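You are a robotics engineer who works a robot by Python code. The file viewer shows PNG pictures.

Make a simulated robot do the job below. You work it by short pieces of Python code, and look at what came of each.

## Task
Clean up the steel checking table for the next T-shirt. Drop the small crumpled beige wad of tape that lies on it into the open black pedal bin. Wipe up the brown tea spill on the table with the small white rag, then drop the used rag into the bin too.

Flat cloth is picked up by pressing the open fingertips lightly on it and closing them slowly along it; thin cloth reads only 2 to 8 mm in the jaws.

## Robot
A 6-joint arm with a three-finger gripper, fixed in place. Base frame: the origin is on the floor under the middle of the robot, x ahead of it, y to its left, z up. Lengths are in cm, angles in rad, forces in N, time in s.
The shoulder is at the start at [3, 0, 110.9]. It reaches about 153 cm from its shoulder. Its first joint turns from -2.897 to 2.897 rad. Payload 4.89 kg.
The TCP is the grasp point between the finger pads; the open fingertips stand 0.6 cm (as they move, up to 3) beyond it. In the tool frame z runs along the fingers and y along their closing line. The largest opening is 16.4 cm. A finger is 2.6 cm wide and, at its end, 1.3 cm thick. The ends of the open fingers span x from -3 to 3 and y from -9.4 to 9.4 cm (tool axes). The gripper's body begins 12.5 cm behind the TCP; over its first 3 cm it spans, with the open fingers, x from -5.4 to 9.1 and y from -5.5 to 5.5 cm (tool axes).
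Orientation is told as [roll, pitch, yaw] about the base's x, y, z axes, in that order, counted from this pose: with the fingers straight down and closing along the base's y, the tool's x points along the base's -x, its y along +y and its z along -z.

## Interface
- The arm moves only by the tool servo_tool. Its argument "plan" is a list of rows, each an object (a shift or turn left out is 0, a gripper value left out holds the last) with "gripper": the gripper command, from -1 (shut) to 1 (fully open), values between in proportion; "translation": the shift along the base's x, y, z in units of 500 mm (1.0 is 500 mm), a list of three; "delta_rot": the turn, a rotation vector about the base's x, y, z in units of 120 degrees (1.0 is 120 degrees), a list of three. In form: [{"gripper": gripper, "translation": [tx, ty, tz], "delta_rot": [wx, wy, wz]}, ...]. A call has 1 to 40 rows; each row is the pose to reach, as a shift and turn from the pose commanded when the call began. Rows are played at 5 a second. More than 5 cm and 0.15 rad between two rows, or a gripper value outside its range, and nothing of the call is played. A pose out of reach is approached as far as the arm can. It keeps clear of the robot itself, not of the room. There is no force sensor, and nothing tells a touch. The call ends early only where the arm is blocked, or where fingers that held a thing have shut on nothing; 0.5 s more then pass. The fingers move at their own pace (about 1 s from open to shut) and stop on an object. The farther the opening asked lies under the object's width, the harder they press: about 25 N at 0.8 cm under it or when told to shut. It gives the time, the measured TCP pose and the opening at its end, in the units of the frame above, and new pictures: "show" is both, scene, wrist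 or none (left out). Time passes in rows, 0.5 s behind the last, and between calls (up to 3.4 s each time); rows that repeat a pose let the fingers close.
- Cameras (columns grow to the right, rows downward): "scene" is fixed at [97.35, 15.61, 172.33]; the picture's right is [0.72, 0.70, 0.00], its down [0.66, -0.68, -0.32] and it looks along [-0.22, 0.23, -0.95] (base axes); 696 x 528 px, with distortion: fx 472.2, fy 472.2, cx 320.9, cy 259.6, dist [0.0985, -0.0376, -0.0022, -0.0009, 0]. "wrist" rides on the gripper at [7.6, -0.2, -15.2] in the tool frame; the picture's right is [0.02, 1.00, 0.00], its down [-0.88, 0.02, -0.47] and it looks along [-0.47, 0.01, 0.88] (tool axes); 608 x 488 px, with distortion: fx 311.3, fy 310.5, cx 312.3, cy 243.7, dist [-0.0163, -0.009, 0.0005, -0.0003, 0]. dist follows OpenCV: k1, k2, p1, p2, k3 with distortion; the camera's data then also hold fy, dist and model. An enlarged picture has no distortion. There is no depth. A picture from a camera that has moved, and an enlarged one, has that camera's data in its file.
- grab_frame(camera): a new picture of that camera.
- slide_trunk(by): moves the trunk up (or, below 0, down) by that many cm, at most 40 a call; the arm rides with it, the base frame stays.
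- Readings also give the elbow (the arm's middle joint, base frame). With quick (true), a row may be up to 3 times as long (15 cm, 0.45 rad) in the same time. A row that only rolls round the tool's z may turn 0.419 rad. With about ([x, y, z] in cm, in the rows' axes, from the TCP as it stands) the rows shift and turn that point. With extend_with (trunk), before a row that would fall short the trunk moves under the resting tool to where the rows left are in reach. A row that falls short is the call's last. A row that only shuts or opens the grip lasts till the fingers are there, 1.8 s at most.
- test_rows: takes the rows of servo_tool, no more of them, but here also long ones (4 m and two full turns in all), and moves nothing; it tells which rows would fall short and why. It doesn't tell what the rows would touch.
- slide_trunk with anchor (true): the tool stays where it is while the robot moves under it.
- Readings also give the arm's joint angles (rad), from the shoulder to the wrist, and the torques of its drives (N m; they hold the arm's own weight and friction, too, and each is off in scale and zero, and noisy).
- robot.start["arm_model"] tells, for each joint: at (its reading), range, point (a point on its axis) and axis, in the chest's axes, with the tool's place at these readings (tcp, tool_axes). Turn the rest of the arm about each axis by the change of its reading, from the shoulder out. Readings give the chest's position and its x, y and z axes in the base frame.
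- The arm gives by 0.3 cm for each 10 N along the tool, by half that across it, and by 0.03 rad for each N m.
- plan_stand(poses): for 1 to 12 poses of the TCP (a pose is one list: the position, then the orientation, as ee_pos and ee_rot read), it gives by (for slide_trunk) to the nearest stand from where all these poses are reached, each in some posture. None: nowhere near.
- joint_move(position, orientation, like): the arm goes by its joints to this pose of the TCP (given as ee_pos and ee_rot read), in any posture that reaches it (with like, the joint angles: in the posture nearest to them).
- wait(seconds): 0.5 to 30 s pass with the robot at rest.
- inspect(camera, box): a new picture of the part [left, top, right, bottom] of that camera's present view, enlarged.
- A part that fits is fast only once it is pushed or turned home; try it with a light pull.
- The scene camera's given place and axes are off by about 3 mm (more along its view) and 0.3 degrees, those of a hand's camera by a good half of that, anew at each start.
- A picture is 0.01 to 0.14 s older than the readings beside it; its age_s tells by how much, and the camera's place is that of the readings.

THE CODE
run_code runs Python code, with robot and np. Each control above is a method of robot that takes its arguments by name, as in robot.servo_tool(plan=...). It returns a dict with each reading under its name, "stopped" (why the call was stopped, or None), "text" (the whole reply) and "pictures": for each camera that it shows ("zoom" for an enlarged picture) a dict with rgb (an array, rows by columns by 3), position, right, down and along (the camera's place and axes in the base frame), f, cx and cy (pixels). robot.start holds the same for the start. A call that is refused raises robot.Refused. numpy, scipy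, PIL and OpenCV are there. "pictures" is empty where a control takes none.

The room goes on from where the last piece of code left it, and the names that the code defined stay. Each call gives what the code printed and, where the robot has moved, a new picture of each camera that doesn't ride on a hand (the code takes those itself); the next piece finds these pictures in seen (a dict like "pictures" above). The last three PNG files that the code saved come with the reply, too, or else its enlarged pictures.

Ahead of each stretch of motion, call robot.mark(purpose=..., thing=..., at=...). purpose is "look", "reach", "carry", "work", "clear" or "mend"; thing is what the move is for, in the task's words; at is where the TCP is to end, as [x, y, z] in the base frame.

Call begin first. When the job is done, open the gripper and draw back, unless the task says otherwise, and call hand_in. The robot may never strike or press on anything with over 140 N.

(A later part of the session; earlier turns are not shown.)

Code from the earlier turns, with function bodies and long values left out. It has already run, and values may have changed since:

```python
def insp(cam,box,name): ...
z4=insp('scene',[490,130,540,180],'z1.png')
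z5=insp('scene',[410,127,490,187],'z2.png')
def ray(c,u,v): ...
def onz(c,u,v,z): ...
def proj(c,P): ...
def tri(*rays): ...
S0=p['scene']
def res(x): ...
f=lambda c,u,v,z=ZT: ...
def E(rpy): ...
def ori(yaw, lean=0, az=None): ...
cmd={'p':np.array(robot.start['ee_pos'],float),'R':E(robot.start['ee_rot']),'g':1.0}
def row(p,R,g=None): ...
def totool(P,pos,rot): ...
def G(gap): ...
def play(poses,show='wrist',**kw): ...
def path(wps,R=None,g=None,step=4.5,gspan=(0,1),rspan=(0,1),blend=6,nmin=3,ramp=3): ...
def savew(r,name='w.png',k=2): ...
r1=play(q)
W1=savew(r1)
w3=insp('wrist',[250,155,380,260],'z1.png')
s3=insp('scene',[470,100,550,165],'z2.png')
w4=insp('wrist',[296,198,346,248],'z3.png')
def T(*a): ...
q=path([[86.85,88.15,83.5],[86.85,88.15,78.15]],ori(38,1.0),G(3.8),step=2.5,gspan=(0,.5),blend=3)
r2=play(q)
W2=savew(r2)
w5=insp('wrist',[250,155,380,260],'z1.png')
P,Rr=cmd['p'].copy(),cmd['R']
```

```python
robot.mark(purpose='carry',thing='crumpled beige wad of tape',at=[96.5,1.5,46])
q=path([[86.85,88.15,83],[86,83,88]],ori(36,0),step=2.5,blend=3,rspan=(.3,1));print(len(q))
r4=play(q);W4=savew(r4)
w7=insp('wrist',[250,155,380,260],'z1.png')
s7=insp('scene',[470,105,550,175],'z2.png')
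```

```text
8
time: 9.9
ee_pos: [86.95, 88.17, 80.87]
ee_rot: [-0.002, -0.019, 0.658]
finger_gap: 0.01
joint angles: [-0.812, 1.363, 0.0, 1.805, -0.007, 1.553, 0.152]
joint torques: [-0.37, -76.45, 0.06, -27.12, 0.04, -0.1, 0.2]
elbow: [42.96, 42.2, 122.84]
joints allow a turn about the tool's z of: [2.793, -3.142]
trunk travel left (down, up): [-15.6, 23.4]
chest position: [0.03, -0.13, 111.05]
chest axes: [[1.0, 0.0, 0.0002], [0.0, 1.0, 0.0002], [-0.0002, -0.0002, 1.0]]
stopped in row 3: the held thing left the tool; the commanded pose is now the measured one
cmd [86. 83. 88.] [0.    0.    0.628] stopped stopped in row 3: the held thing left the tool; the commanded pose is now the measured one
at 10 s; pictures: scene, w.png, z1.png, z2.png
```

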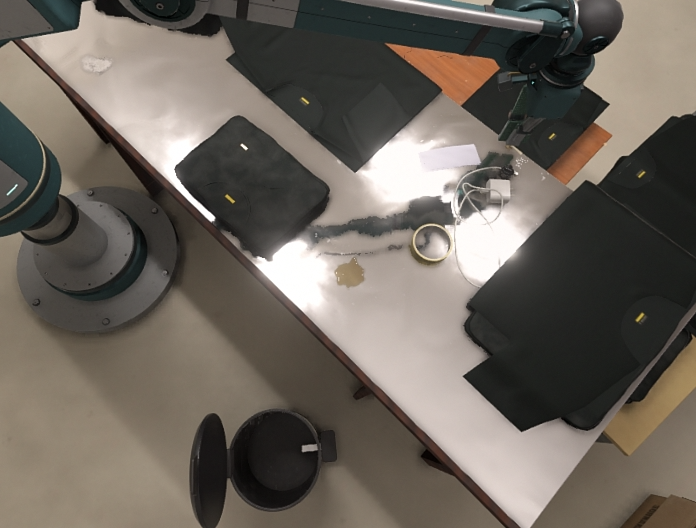

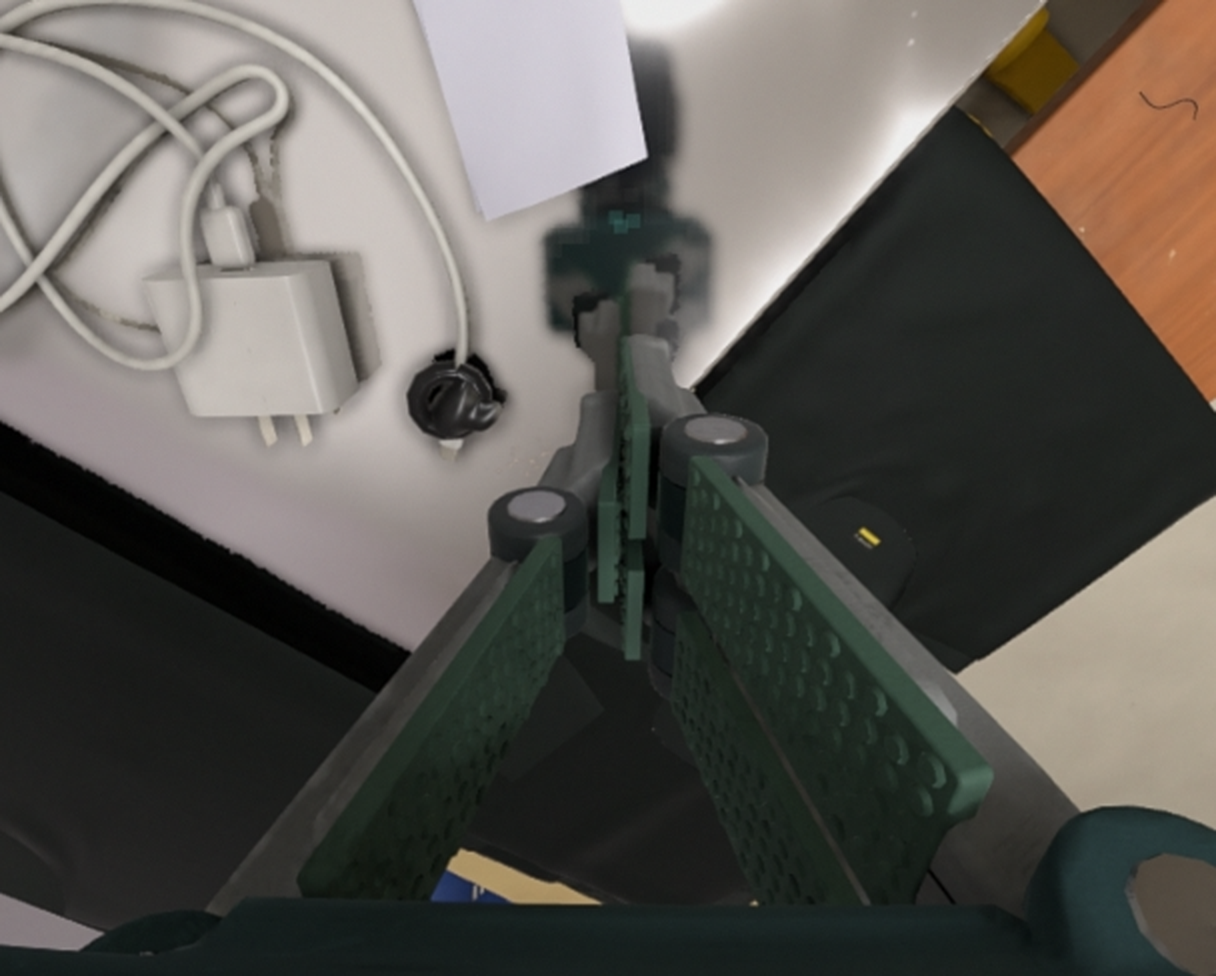

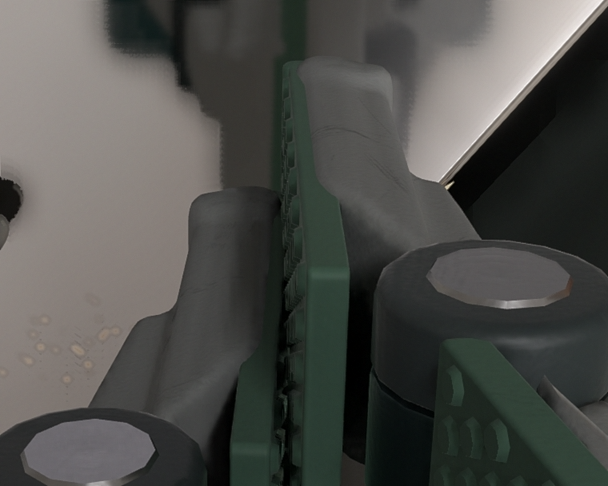

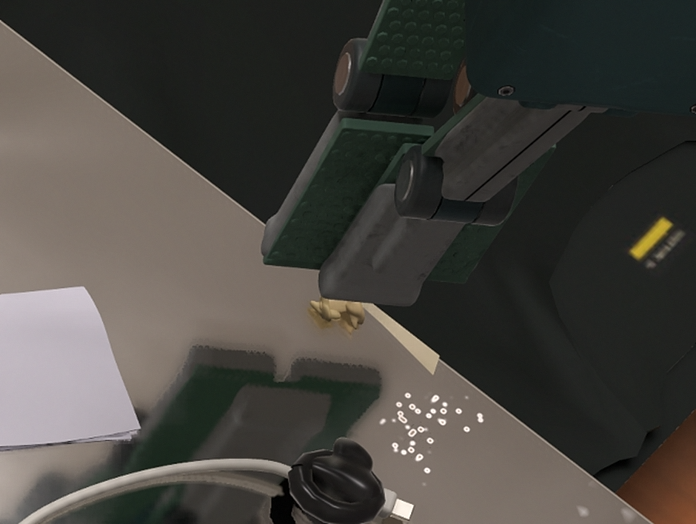

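```python
def play(poses,show='wrist',**kw):
    plan=[row(*q) for q in poses]
    r=robot.servo_tool(plan=plan,show=show,**kw)
    cmd['p']=np.array(poses[-1][0],float);cmd['R']=poses[-1][1]
    if poses[-1][2] is not None: cmd['g']=poses[-1][2]
    if r['stopped']:
        cmd['p']=np.array(r['ee_pos'],float);cmd['R']=E(r['ee_rot'])
    print('t',r['time'],'pos',r['ee_pos'],'rot',r['ee_rot'],'gap',r['finger_gap'],'\nq',r['joint angles'],'\ntau',r['joint torques'],'elbow',r['elbow'])
    print('cmd',np.round(cmd['p'],2),np.round(cmd['R'].as_euler('xyz'),3),'stopped',r['stopped'])
    return r
cmd['p']=np.array(r4['ee_pos'],float);cmd['R']=E(r4['ee_rot']);cmd['g']=-1
robot.mark(purpose='mend',thing='crumpled beige wad of tape',at=[86.9,88.1,77.8])
r5=play([(cmd['p']+[0,0,-.4],cmd['R'],G(3.4)),(cmd['p']+[0,0,-.9],cmd['R'],G(3.4)),(cmd['p']+[0,0,-1.2],cmd['R'],G(3.4))])
w8=insp('wrist',[250,155,380,260],'z1.png')
w9=insp('wrist',[290,192,340,242],'z2.png')
s8=insp('scene',[490,125,540,175],'z3.png')
```

```text
t 10.9 pos [86.97, 88.19, 79.56] rot [-0.002, -0.019, 0.658] gap 3.37 
q [-0.812, 1.374, 0.0, 1.817, -0.007, 1.553, 0.154] 
tau [-0.39, -77.28, 0.31, -28.13, 0.04, 0.06, 0.15] elbow [43.06, 42.12, 122.53]
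cmd [86.95 88.17 79.67] [-0.002 -0.019  0.658] stopped None
at 11 s; pictures: scene, z1.png, z2.png, z3.png
```

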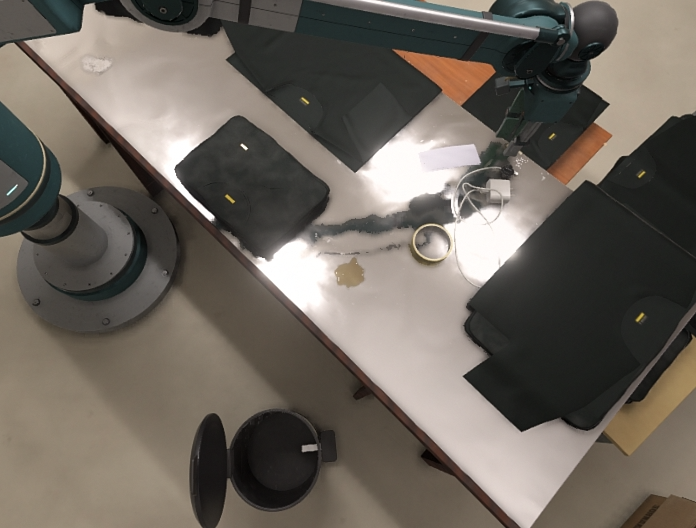

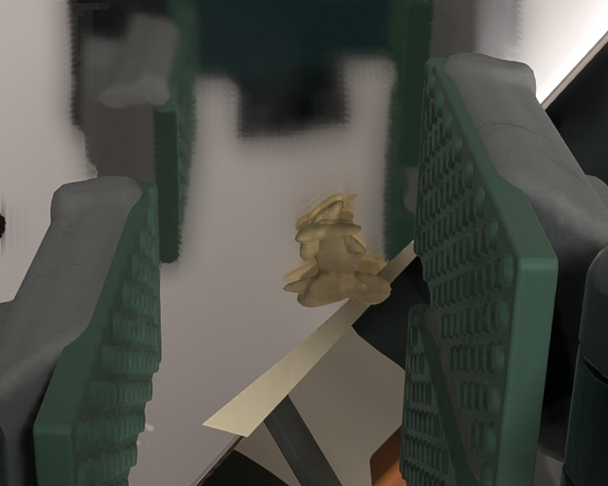

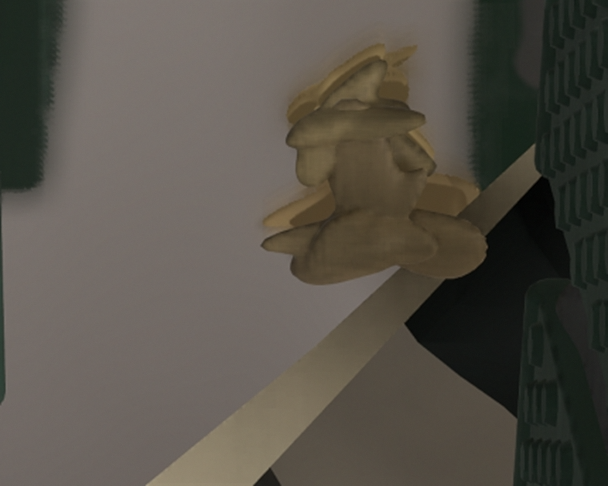

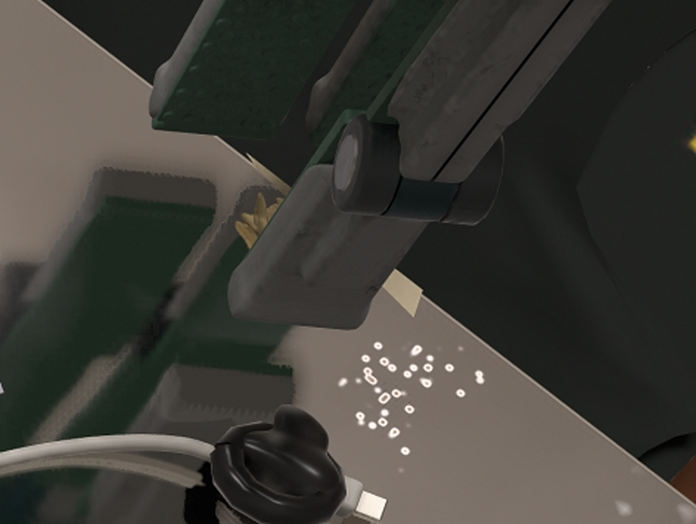

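```python
for nm,(u,v),h in(('spike',(263,244),.2),('Llobe',(292,268),.5),('Rlobe',(487,250),.42),('apex',(385,62),.2),('L2',(288,137),.3),('R2',(425,120),.6)):
    P=onz(w9,u,v,75.3+h);print(nm,np.round(P,2),totool(P,r5['ee_pos'],r5['ee_rot']))
ztip=75.3+(79.56-78.08)
for nm,(u,v) in(('single near',(157,183)),('single far',(160,368)),('nearF near',(427,60)),('nearF far',(415,250)),('farF near',(410,308))):
    P=onz(w8,u,v,ztip);print(nm,np.round(P,2),totool(P,r5['ee_pos'],r5['ee_rot']))
print('wrist-wrist',T((w3,258,403),(w5,198,474)),T((W1,651/2,273/2),(W2,649/2,159/2)),T((W1,544/2,313/2),(W2,468/2,231/2)))
print(robot.test_rows(plan=[row([86.6,88.6,77.8],ori(38,0))])['text'])
```

```text
spike [87.67 88.45 75.5 ] [-0.64 -0.22  4.07]
Llobe [87.58 88.63 75.8 ] [-0.68 -0.02  3.77]
Rlobe [86.66 89.61 75.72] [-0.55  1.33  3.85]
apex [86.11 88.24 75.5 ] [0.73 0.58 4.05]
L2 [86.91 88.05 75.6 ] [ 0.21 -0.06  3.96]
R2 [86.14 88.61 75.9 ] [0.47 0.84 3.65]
single near [87.09 85.84 76.78] [ 1.39 -1.92  2.76]
single far [89.28 87.51 76.78] [-1.36 -1.95  2.81]
nearF near [83.63 87.52 76.78] [3.1  1.52 2.72]
nearF far [85.67 89.11 76.78] [0.52 1.53 2.77]
farF near [86.36 89.63 76.78] [-0.34  1.52  2.78]
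wrist-wrist (array([89.89, 88.65, 76.36]), array([0., 0.])) (array([80.81, 83.82, 74.5 ]), array([0.01, 0.01])) (array([85.32, 81.05, 74.81]), array([0.01, 0.01]))
every row is in reach
at 11 s; pictures: scene
```

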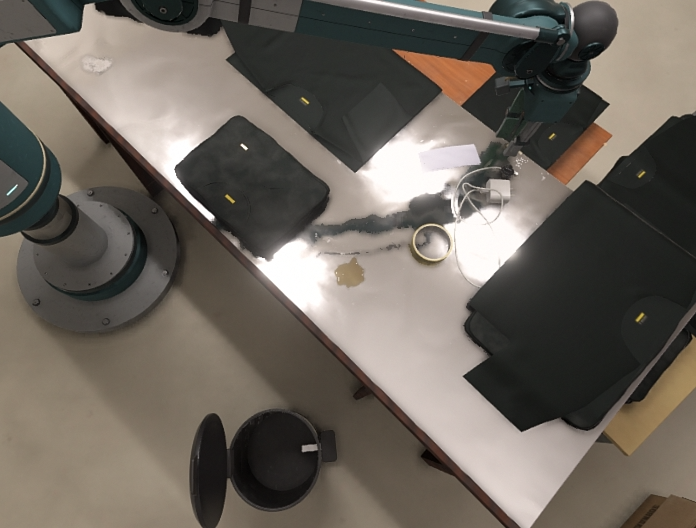

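```python
robot.mark(purpose='mend',thing='crumpled beige wad of tape',at=[86.4,88.45,77.8])
Rg=ori(38,0);g=G(3.4)
r6=play([([86.55,88.38,79.4],ori(38,.5),g),([86.4,88.45,79.0],Rg,g),([86.4,88.45,78.3],Rg,g),([86.4,88.45,77.8],Rg,g)])
w10=insp('wrist',[250,155,380,260],'z1.png')
s10=insp('scene',[485,125,535,175],'z2.png')
```

```text
t 12.0 pos [86.49, 88.36, 78.05] rot [-0.003, -0.004, 0.665] gap 3.37 
q [-0.815, 1.398, 0.0, 1.819, -0.005, 1.567, 0.15] 
tau [0.25, -75.25, 0.55, -25.63, 0.07, 0.73, 0.11] elbow [43.04, 42.37, 120.95]
cmd [86.4  88.45 77.8 ] [0.    0.    0.663] stopped None
at 12 s; pictures: scene, z1.png, z2.png
```

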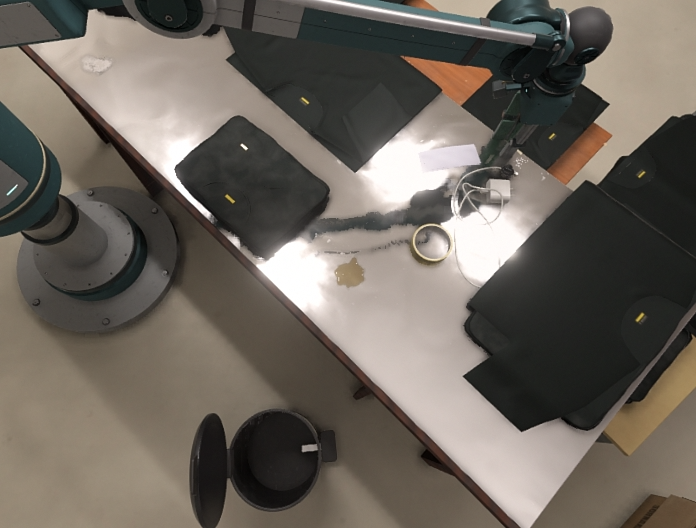

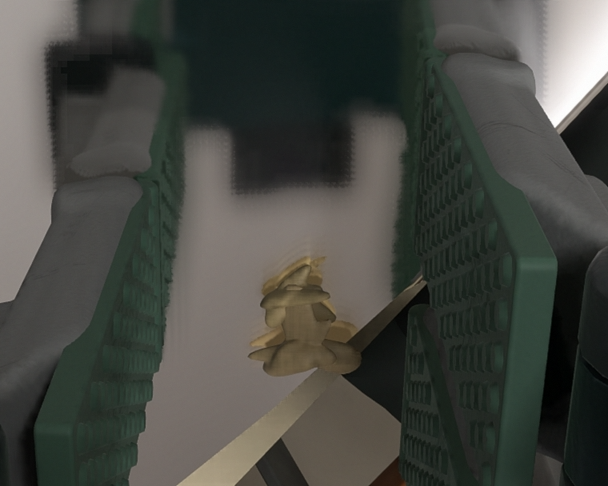

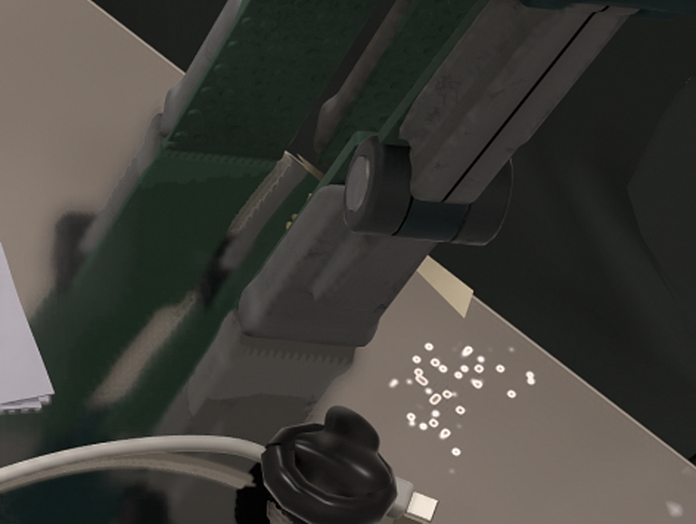

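```python
P=np.array([86.5,88.55,77.75])
r7=play([(P,Rg,G(x)) for x in(2.9,2.4,1.9,1.45,0.85)])
w11=insp('wrist',[250,155,380,260],'z1.png')
```

```text
t 14.5 pos [86.61, 88.33, 77.83] rot [-0.001, 0.002, 0.664] gap 0.8 
q [-0.813, 1.41, 0.0, 1.81, -0.002, 1.573, 0.15] 
tau [0.43, -77.02, 0.13, -28.13, 0.24, 0.09, 0.06] elbow [43.21, 42.64, 120.79]
cmd [86.61 88.33 77.83] [-0.001  0.002  0.664] stopped stopped in row 5: the held thing left the tool; the commanded pose is now the measured one
at 15 s; pictures: scene, z1.png
```

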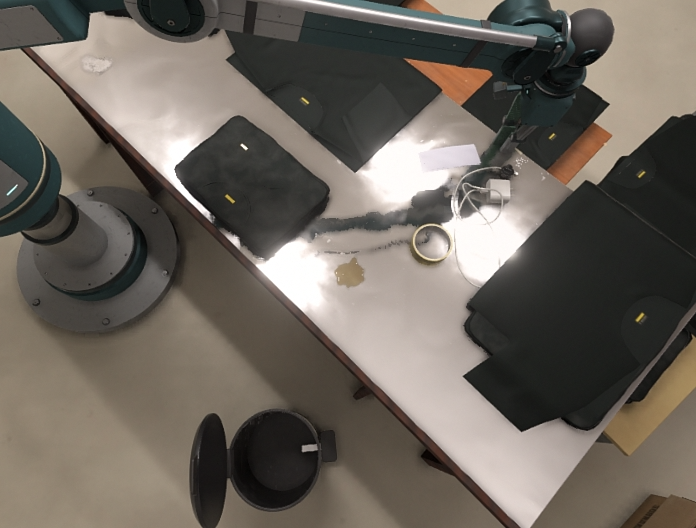

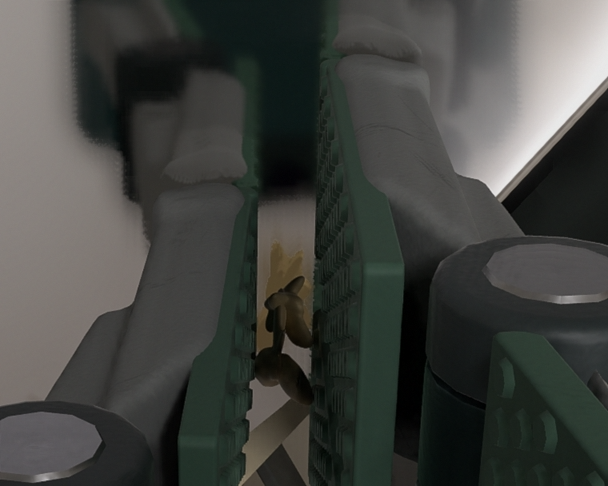

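```python
r8=play([(cmd['p'],cmd['R'],-1)])
w12=insp('wrist',[250,155,380,260],'z1.png')
```

```text
t 15.3 pos [86.62, 88.31, 77.79] rot [-0.001, 0.002, 0.664] gap 0.64 
q [-0.813, 1.41, 0.0, 1.81, -0.002, 1.573, 0.15] 
tau [-0.06, -77.15, 0.43, -28.27, -0.02, 0.11, 0.15] elbow [43.21, 42.64, 120.79]
cmd [86.61 88.33 77.83] [-0.001  0.002  0.664] stopped None
at 15 s; pictures: scene, z1.png
```

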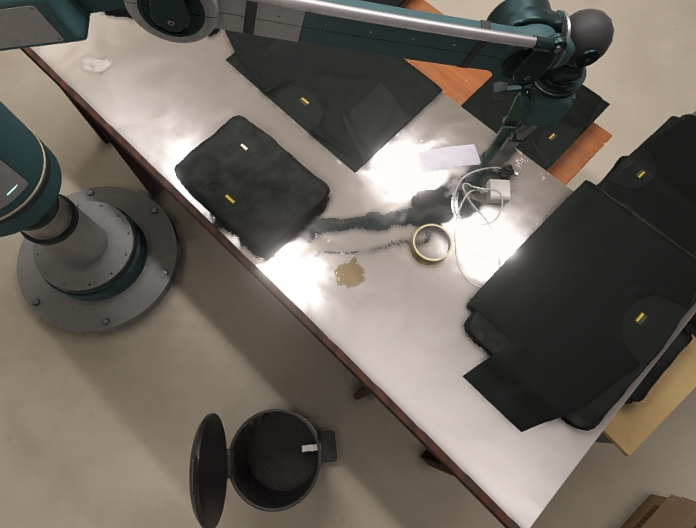

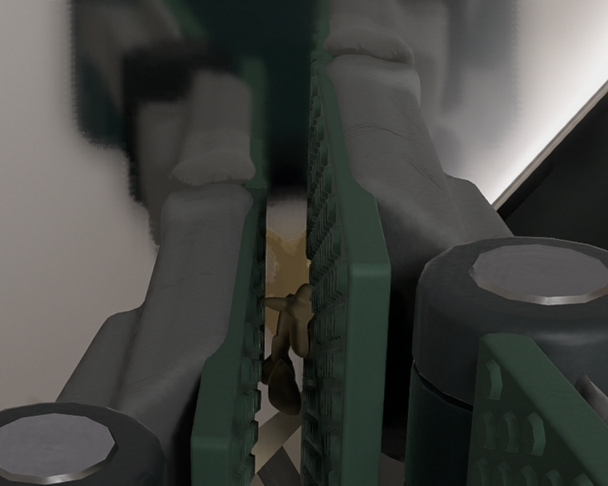

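```python
robot.mark(purpose='carry',thing='crumpled beige wad of tape',at=[96.5,1.5,46])
q=path([[86.2,87.3,83],[85,81,89]],ori(36,0),step=2.8,blend=3,rspan=(.3,1));print(len(q))
r9=play(q);W9=savew(r9)
w13=insp('wrist',[250,155,380,260],'z1.png')
```

```text
8
t 17.4 pos [85.01, 81.07, 88.9] rot [-0.001, 0.005, 0.634] gap 0.64 
q [-0.78, 1.129, 0.0, 1.899, 0.0, 1.576, 0.147] 
tau [-0.63, -74.23, 0.34, -27.4, 0.03, -0.05, 0.13] elbow [41.22, 37.82, 136.21]
cmd [85. 81. 89.] [0.    0.    0.628] stopped None
at 17 s; pictures: scene, w.png, z1.png
```

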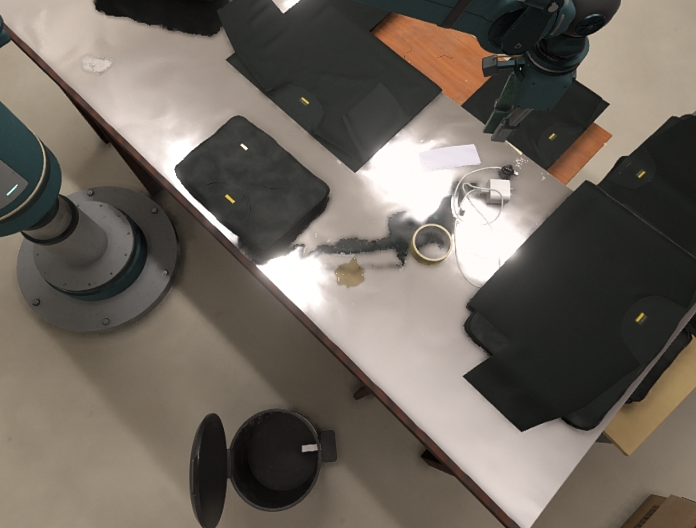

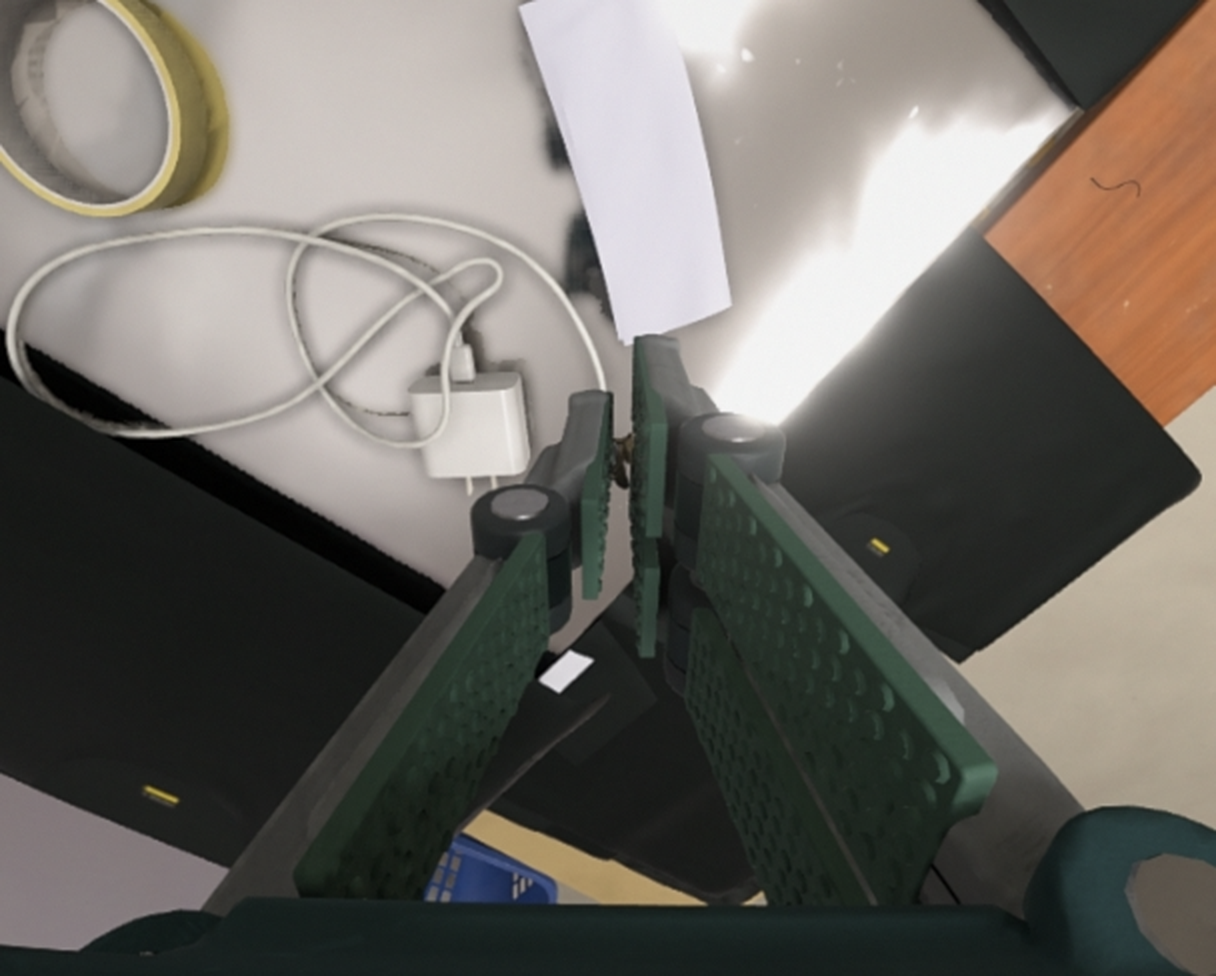

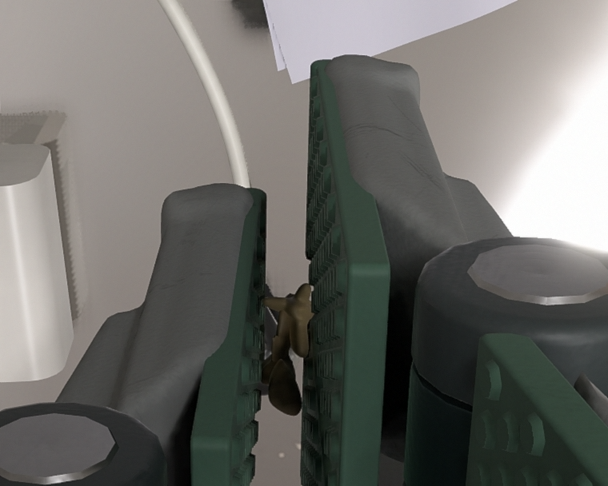

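```python
wr=insp('wrist',[215,0,435,180],'z1.png')
robot.mark(purpose='carry',thing='crumpled beige wad of tape',at=[96.7,1.5,48])
q=path([[96.7,1.5,91],[96.7,1.5,48]],ori(-5,0),step=4.7,blend=20,rspan=(0,.7));print(len(q))
t=robot.test_rows(plan=[row(*a) for a in q])['text'];print(t)
if t.startswith('every'):
    r10=play(q);W10=savew(r10)
```

```text
28
every row is in reach
t 23.4 pos [96.72, 1.46, 47.88] rot [-0.001, 0.001, -0.086] gap 0.64 
q [-0.017, 1.321, 0.0, 2.641, -0.002, 1.573, 0.103] 
tau [-0.27, -63.52, 0.22, -15.33, 0.07, 0.13, 0.15] elbow [60.24, 0.95, 125.6]
cmd [96.7  1.5 48. ] [ 0.     0.    -0.087] stopped None
at 23 s; pictures: scene, z1.png, w.png
```

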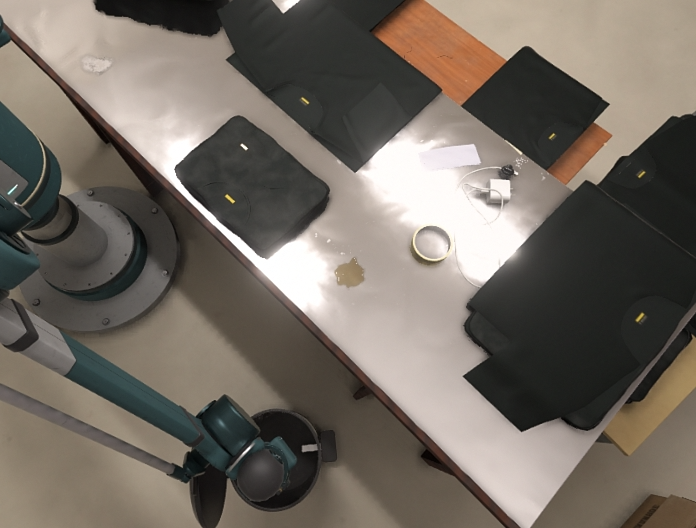

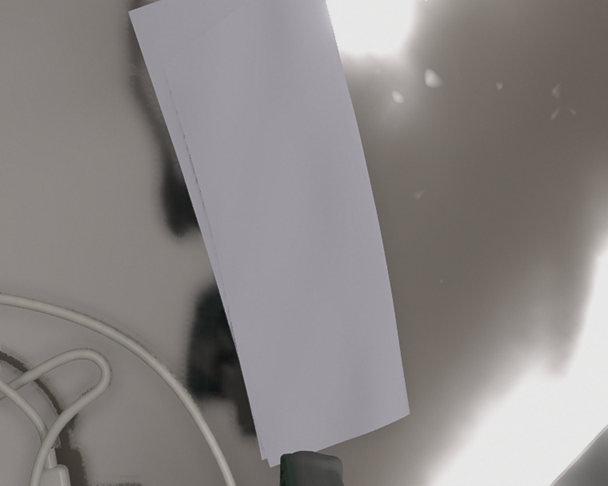

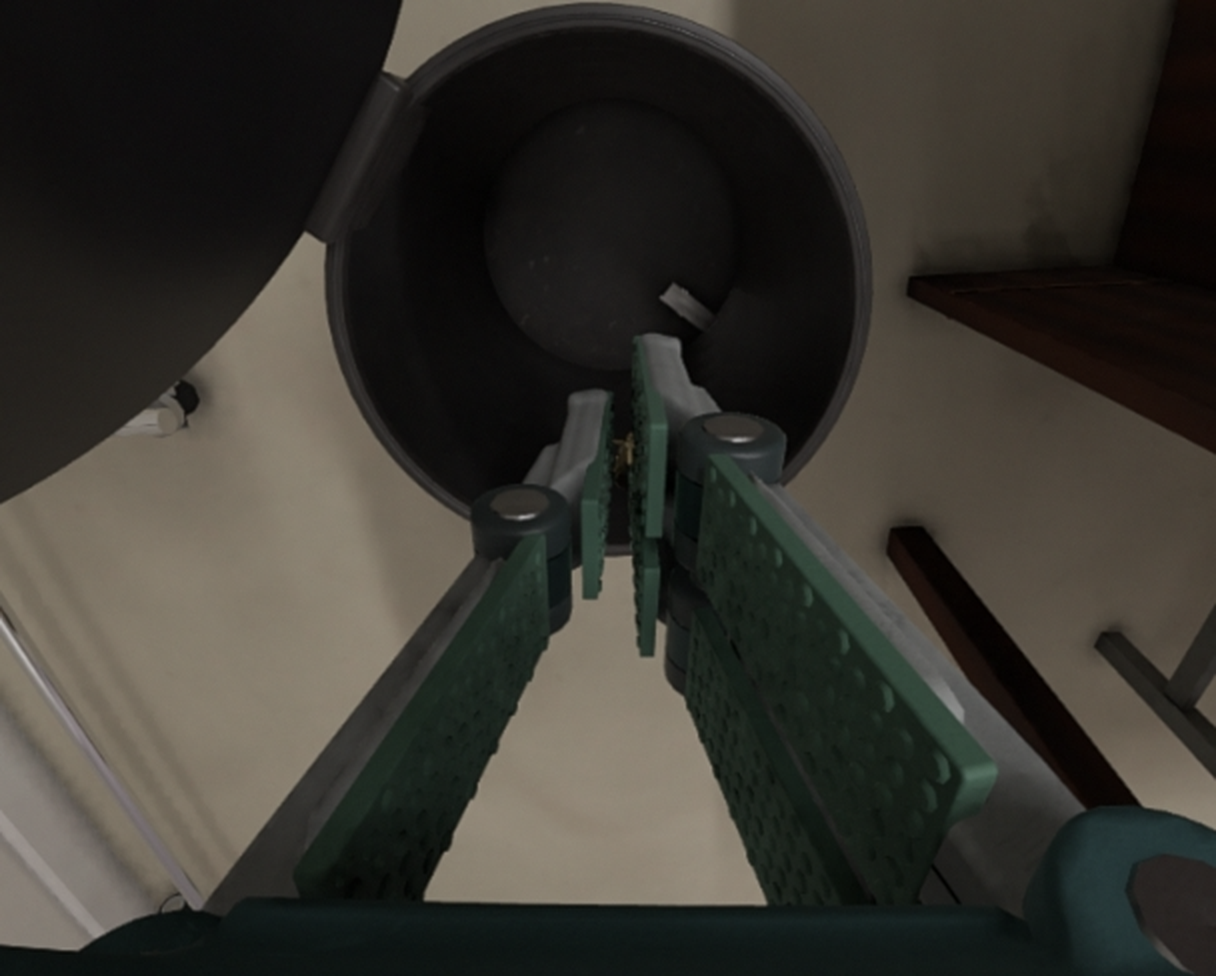

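```python
robot.mark(purpose='clear',thing='crumpled beige wad of tape',at=[96.7,1.5,48])
r11=play([(cmd['p'],cmd['R'],G(4.5))])
w14=insp('wrist',[225,35,385,200],'z1.png')
```

```text
t 24.3 pos [96.73, 1.46, 47.87] rot [-0.001, 0.001, -0.086] gap 4.46 
q [-0.017, 1.321, 0.0, 2.641, -0.002, 1.573, 0.103] 
tau [0.28, -63.9, 0.46, -14.95, 0.11, 0.04, 0.13] elbow [60.24, 1.0, 125.46]
cmd [96.7  1.5 48. ] [ 0.     0.    -0.087] stopped None
at 25 s; pictures: scene, z1.png
```

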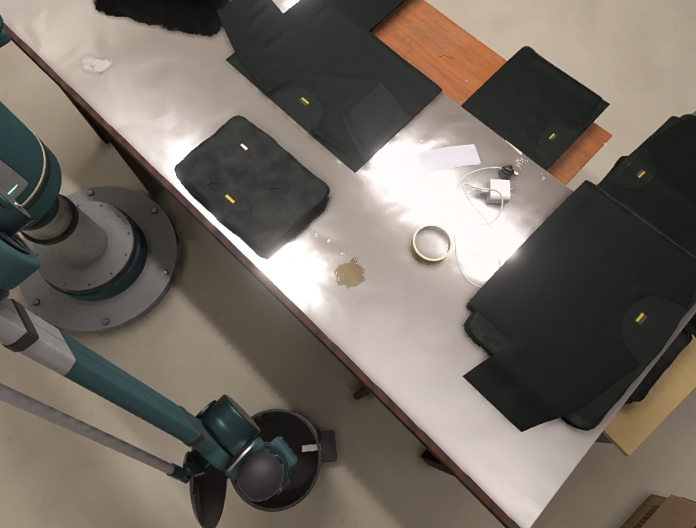

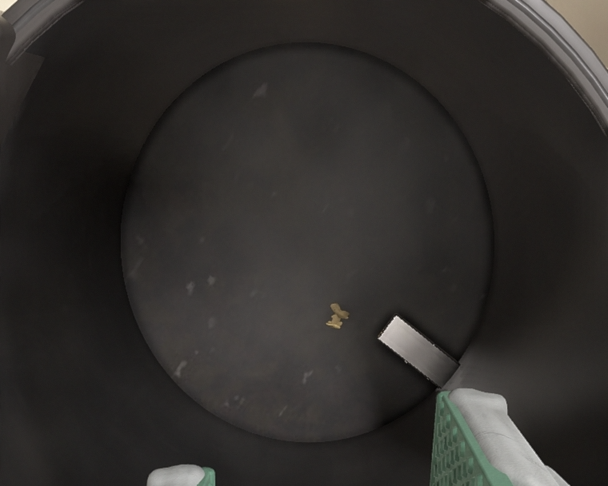

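```python
print([f(wr,u,v,75.5) for u,v in[(129,11),(409,413),(272,467),(379,230),(204,250)]])
robot.mark(purpose='reach',thing='small white rag',at=[78.5,77.2,77.9])
Rr=ori(-36.3,0)
q=path([[96.7,1.5,92],[78.5,77.2,92],[78.5,77.2,80]],Rr,G(6.2),step=4.7,blend=20,rspan=(.25,.9),gspan=(.3,.6));print(len(q))
print(np.round([a[0] for a in q],1))
t=robot.test_rows(plan=[row(*a) for a in q])['text'];print(t)
if t.startswith('every'):
    r12=play(q);W12=savew(r12)
    s12=insp('scene',[405,110,505,190],'z1.png')
```

```text
[array([77.2, 70.2, 75.5]), array([80.7, 83.8, 75.5]), array([85. , 81.2, 75.5]), array([77.1, 79.3, 75.5]), array([80.9, 75.3, 75.5])]
30
[[96.7  1.5 49.1]
 [96.7  1.5 51.4]
 [96.7  1.5 54.8]
 [96.7  1.5 59.4]
 [96.7  1.5 63.9]
 [96.7  1.5 68.4]
 [96.7  1.5 73. ]
 [96.6  1.9 77.5]
 [96.3  3.1 81.9]
 [95.8  5.3 85.8]
 [95.   8.6 88.8]
 [94.  12.6 90.8]
 [93.  16.9 91.7]
 [91.9 21.3 92. ]
 [90.9 25.7 92. ]
 [89.8 30.1 92. ]
 [88.8 34.5 92. ]
 [87.7 38.9 92. ]
 [86.6 43.3 92. ]
 [85.6 47.8 92. ]
 [84.5 52.2 92. ]
 [83.5 56.6 92. ]
 [82.4 61.  91.9]
 [81.3 65.4 91.7]
 [80.3 69.8 91.1]
 [79.3 74.  89.8]
 [78.5 77.1 86.8]
 [78.5 77.2 83.4]
 [78.5 77.2 81.1]
 [78.5 77.2 80. ]]
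every row is in reach
t 31.1 pos [78.64, 77.25, 79.99] rot [0.0, 0.001, -0.631] gap 6.19 
q [-0.796, 1.072, 0.0, 2.143, 0.0, 1.571, 1.428] 
tau [0.18, -68.85, 0.48, -24.51, 0.05, -0.13, 0.05] elbow [39.27, 37.3, 139.26]
cmd [78.5 77.2 80. ] [ 0.     0.    -0.634] stopped None
at 31 s; pictures: scene, w.png, z1.png
```

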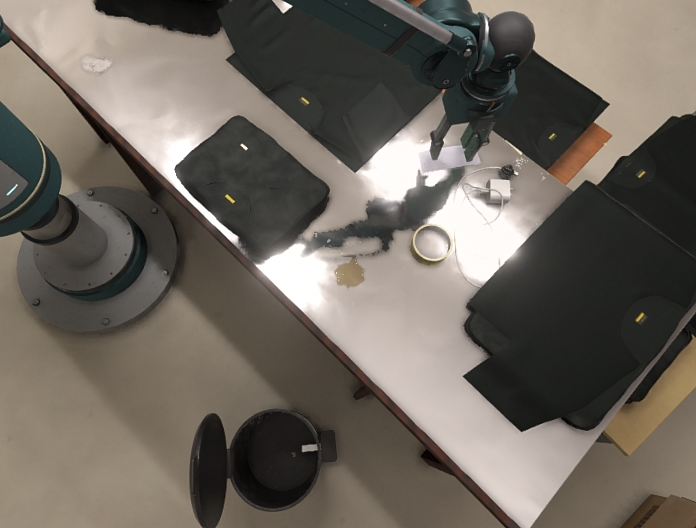

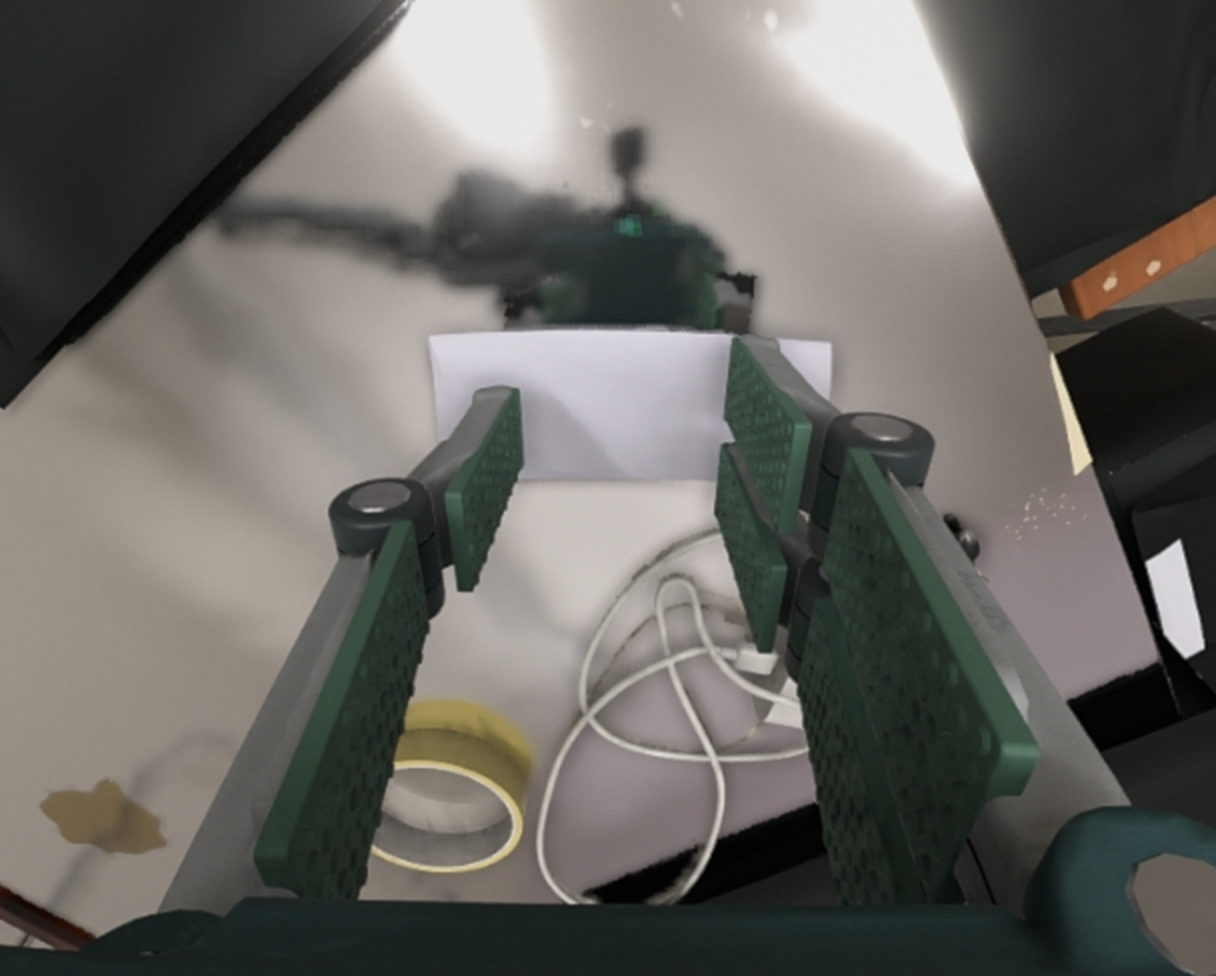

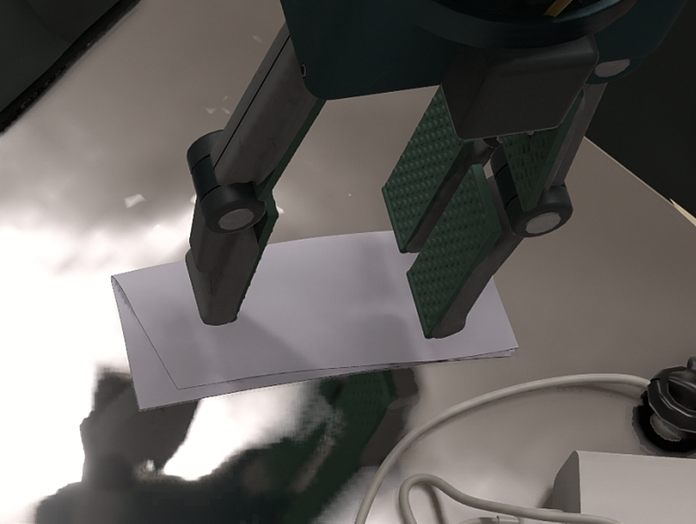

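```python
for u,v in[(430,337),(831,343),(625,330),(625,479)]:
    print(totool(onz(W12,u/2,v/2,75.4),r12['ee_pos'],r12['ee_rot']))
robot.mark(purpose='reach',thing='small white rag',at=[78.7,77.25,77.8])
xy=[78.7,77.25]
q=[(xy+[z],Rr,G(6.2)) for z in(79.1,78.3,77.9)]
q+=[(xy+[z],Rr,G(g)) for g,z in zip(np.linspace(5.6,0,10),[77.9]*5+[77.87,77.84,77.8,77.78,77.75])]
q+=[(xy+[77.75],Rr,-1)]
r13=play(q);W13=savew(r13)
s13=insp('scene',[405,110,505,190],'z1.png')
```

```text
[ 2.21 -6.34  4.59]
[2.31 6.52 4.59]
[ 2.57 -0.11  4.59]
[-2.79  0.01  4.59]
t 54.9 pos [78.68, 77.26, 78.07] rot [0.004, -0.004, -0.63] gap 0.73 
q [-0.798, 1.094, 0.0, 2.164, -0.005, 1.567, 1.426] 
tau [-0.06, -66.01, 0.14, -21.7, 0.15, -0.12, 0.13] elbow [39.83, 37.82, 138.22]
cmd [78.7  77.25 77.75] [ 0.     0.    -0.634] stopped None
at 55 s; pictures: scene, w.png, z1.png
```

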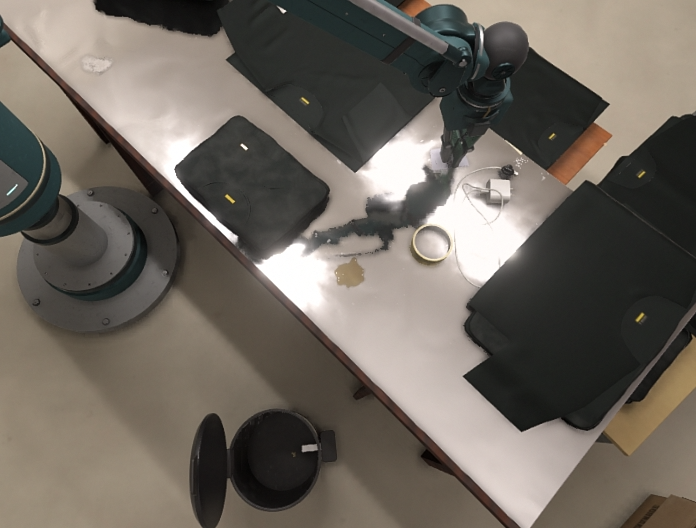

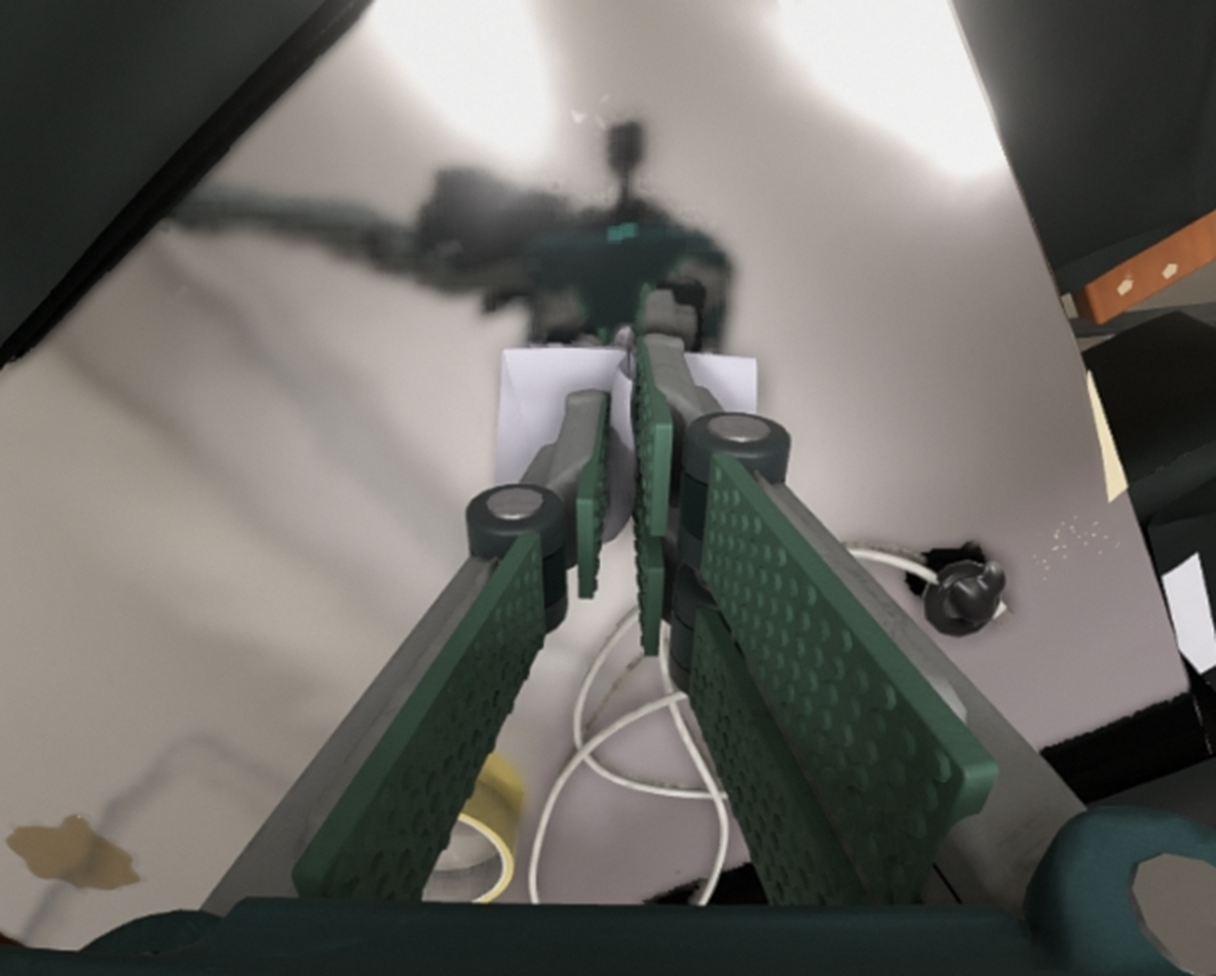

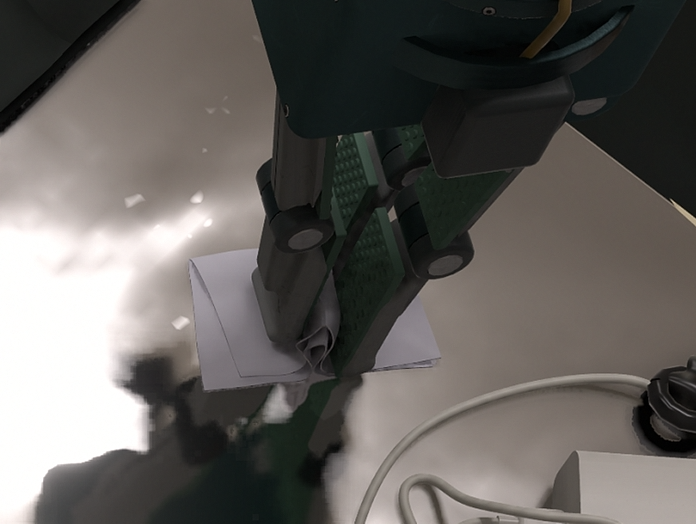

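```python
robot.mark(purpose='carry',thing='small white rag',at=[79.8,49,81.5])
Rw=ori(0,0)
q=path([[78.7,76.5,84],[79.5,55,84],[79.8,49,81.8]],Rw,-1,step=3.5,blend=5,rspan=(.15,.9));print(len(q))
r14=play(q);W14=savew(r14)
s14=insp('scene',[310,190,430,300],'z1.png')
```

```text
13
t 58.0 pos [79.7, 49.05, 81.47] rot [0.004, 0.001, -0.001] gap 0.73 
q [-0.569, 0.826, 0.0, 2.386, 0.003, 1.571, 0.567] 
tau [-0.21, -57.08, 0.05, -20.74, 0.16, 0.05, 0.17] elbow [39.38, 23.47, 151.22]
cmd [79.8 49.  81.8] [0. 0. 0.] stopped None
at 58 s; pictures: scene, w.png, z1.png
```

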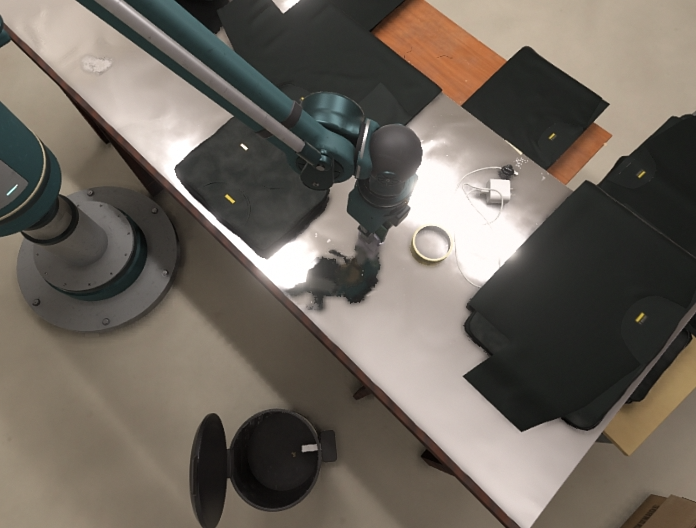

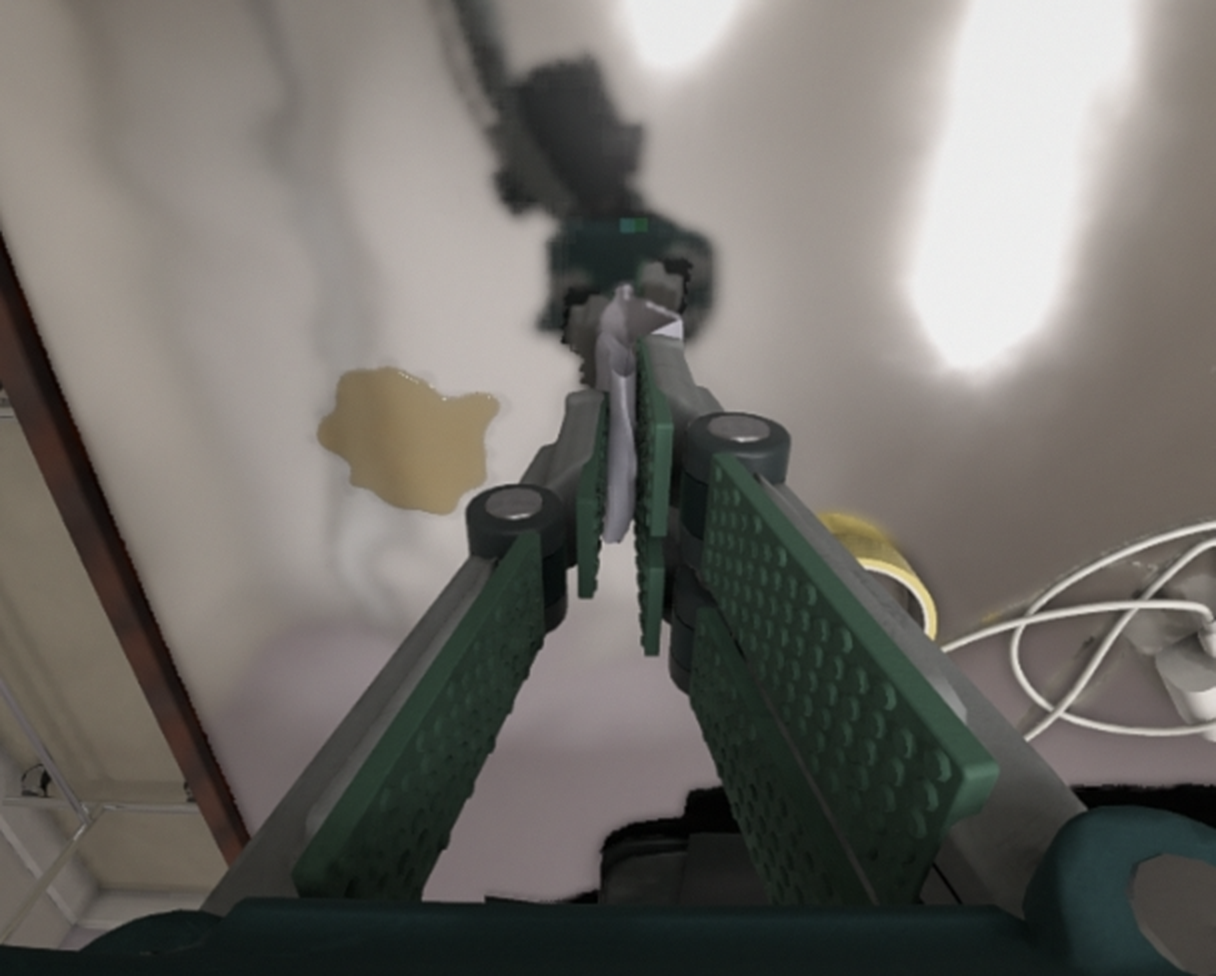

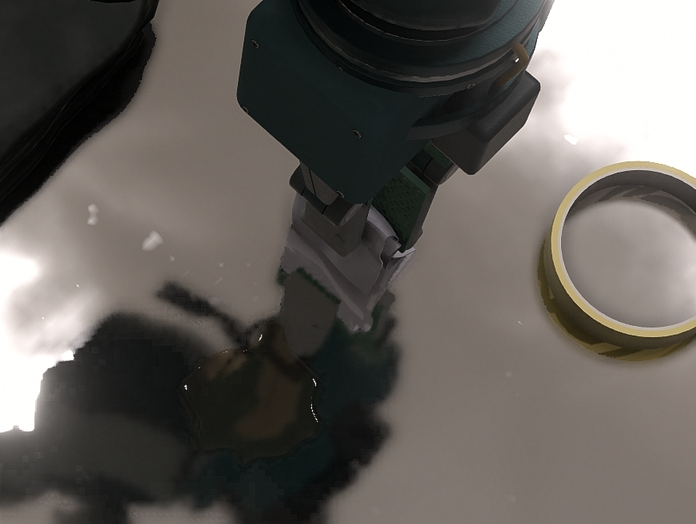

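```python
print([f(W14,u/2,v/2,75.3) for u,v in[(318,435),(345,374),(390,367),(497,400),(486,475),(445,514),(355,485)]])
robot.mark(purpose='work',thing='brown tea spill',at=[80,34,78.2])
q=[([80,y,z],Rw,-1) for y,z in((48.4,81.2),(47.5,80.2),(46.6,79.2),(45.8,78.5),(45,78.25))]
r15=play(q);W15=savew(r15)
s15=insp('scene',[310,205,410,300],'z1.png')
w15=insp('wrist',[230,140,400,280],'z2.png')
```

```text
[array([81.7, 37.5, 75.3]), array([79.3, 39. , 75.3]), array([79. , 40.6, 75.3]), array([80.2, 44.4, 75.3]), array([83.3, 43.7, 75.3]), array([85.1, 41.9, 75.3]), array([83.9, 38.5, 75.3])]
t 59.5 pos [79.87, 45.0, 78.21] rot [0.004, 0.001, -0.001] gap 0.73 
q [-0.529, 0.848, 0.0, 2.454, 0.003, 1.571, 0.529] 
tau [0.55, -56.41, 0.19, -19.13, 0.06, 0.07, 0.11] elbow [41.61, 22.43, 150.13]
cmd [80.   45.   78.25] [0. 0. 0.] stopped None
at 60 s; pictures: scene, w.png, z1.png, z2.png
```

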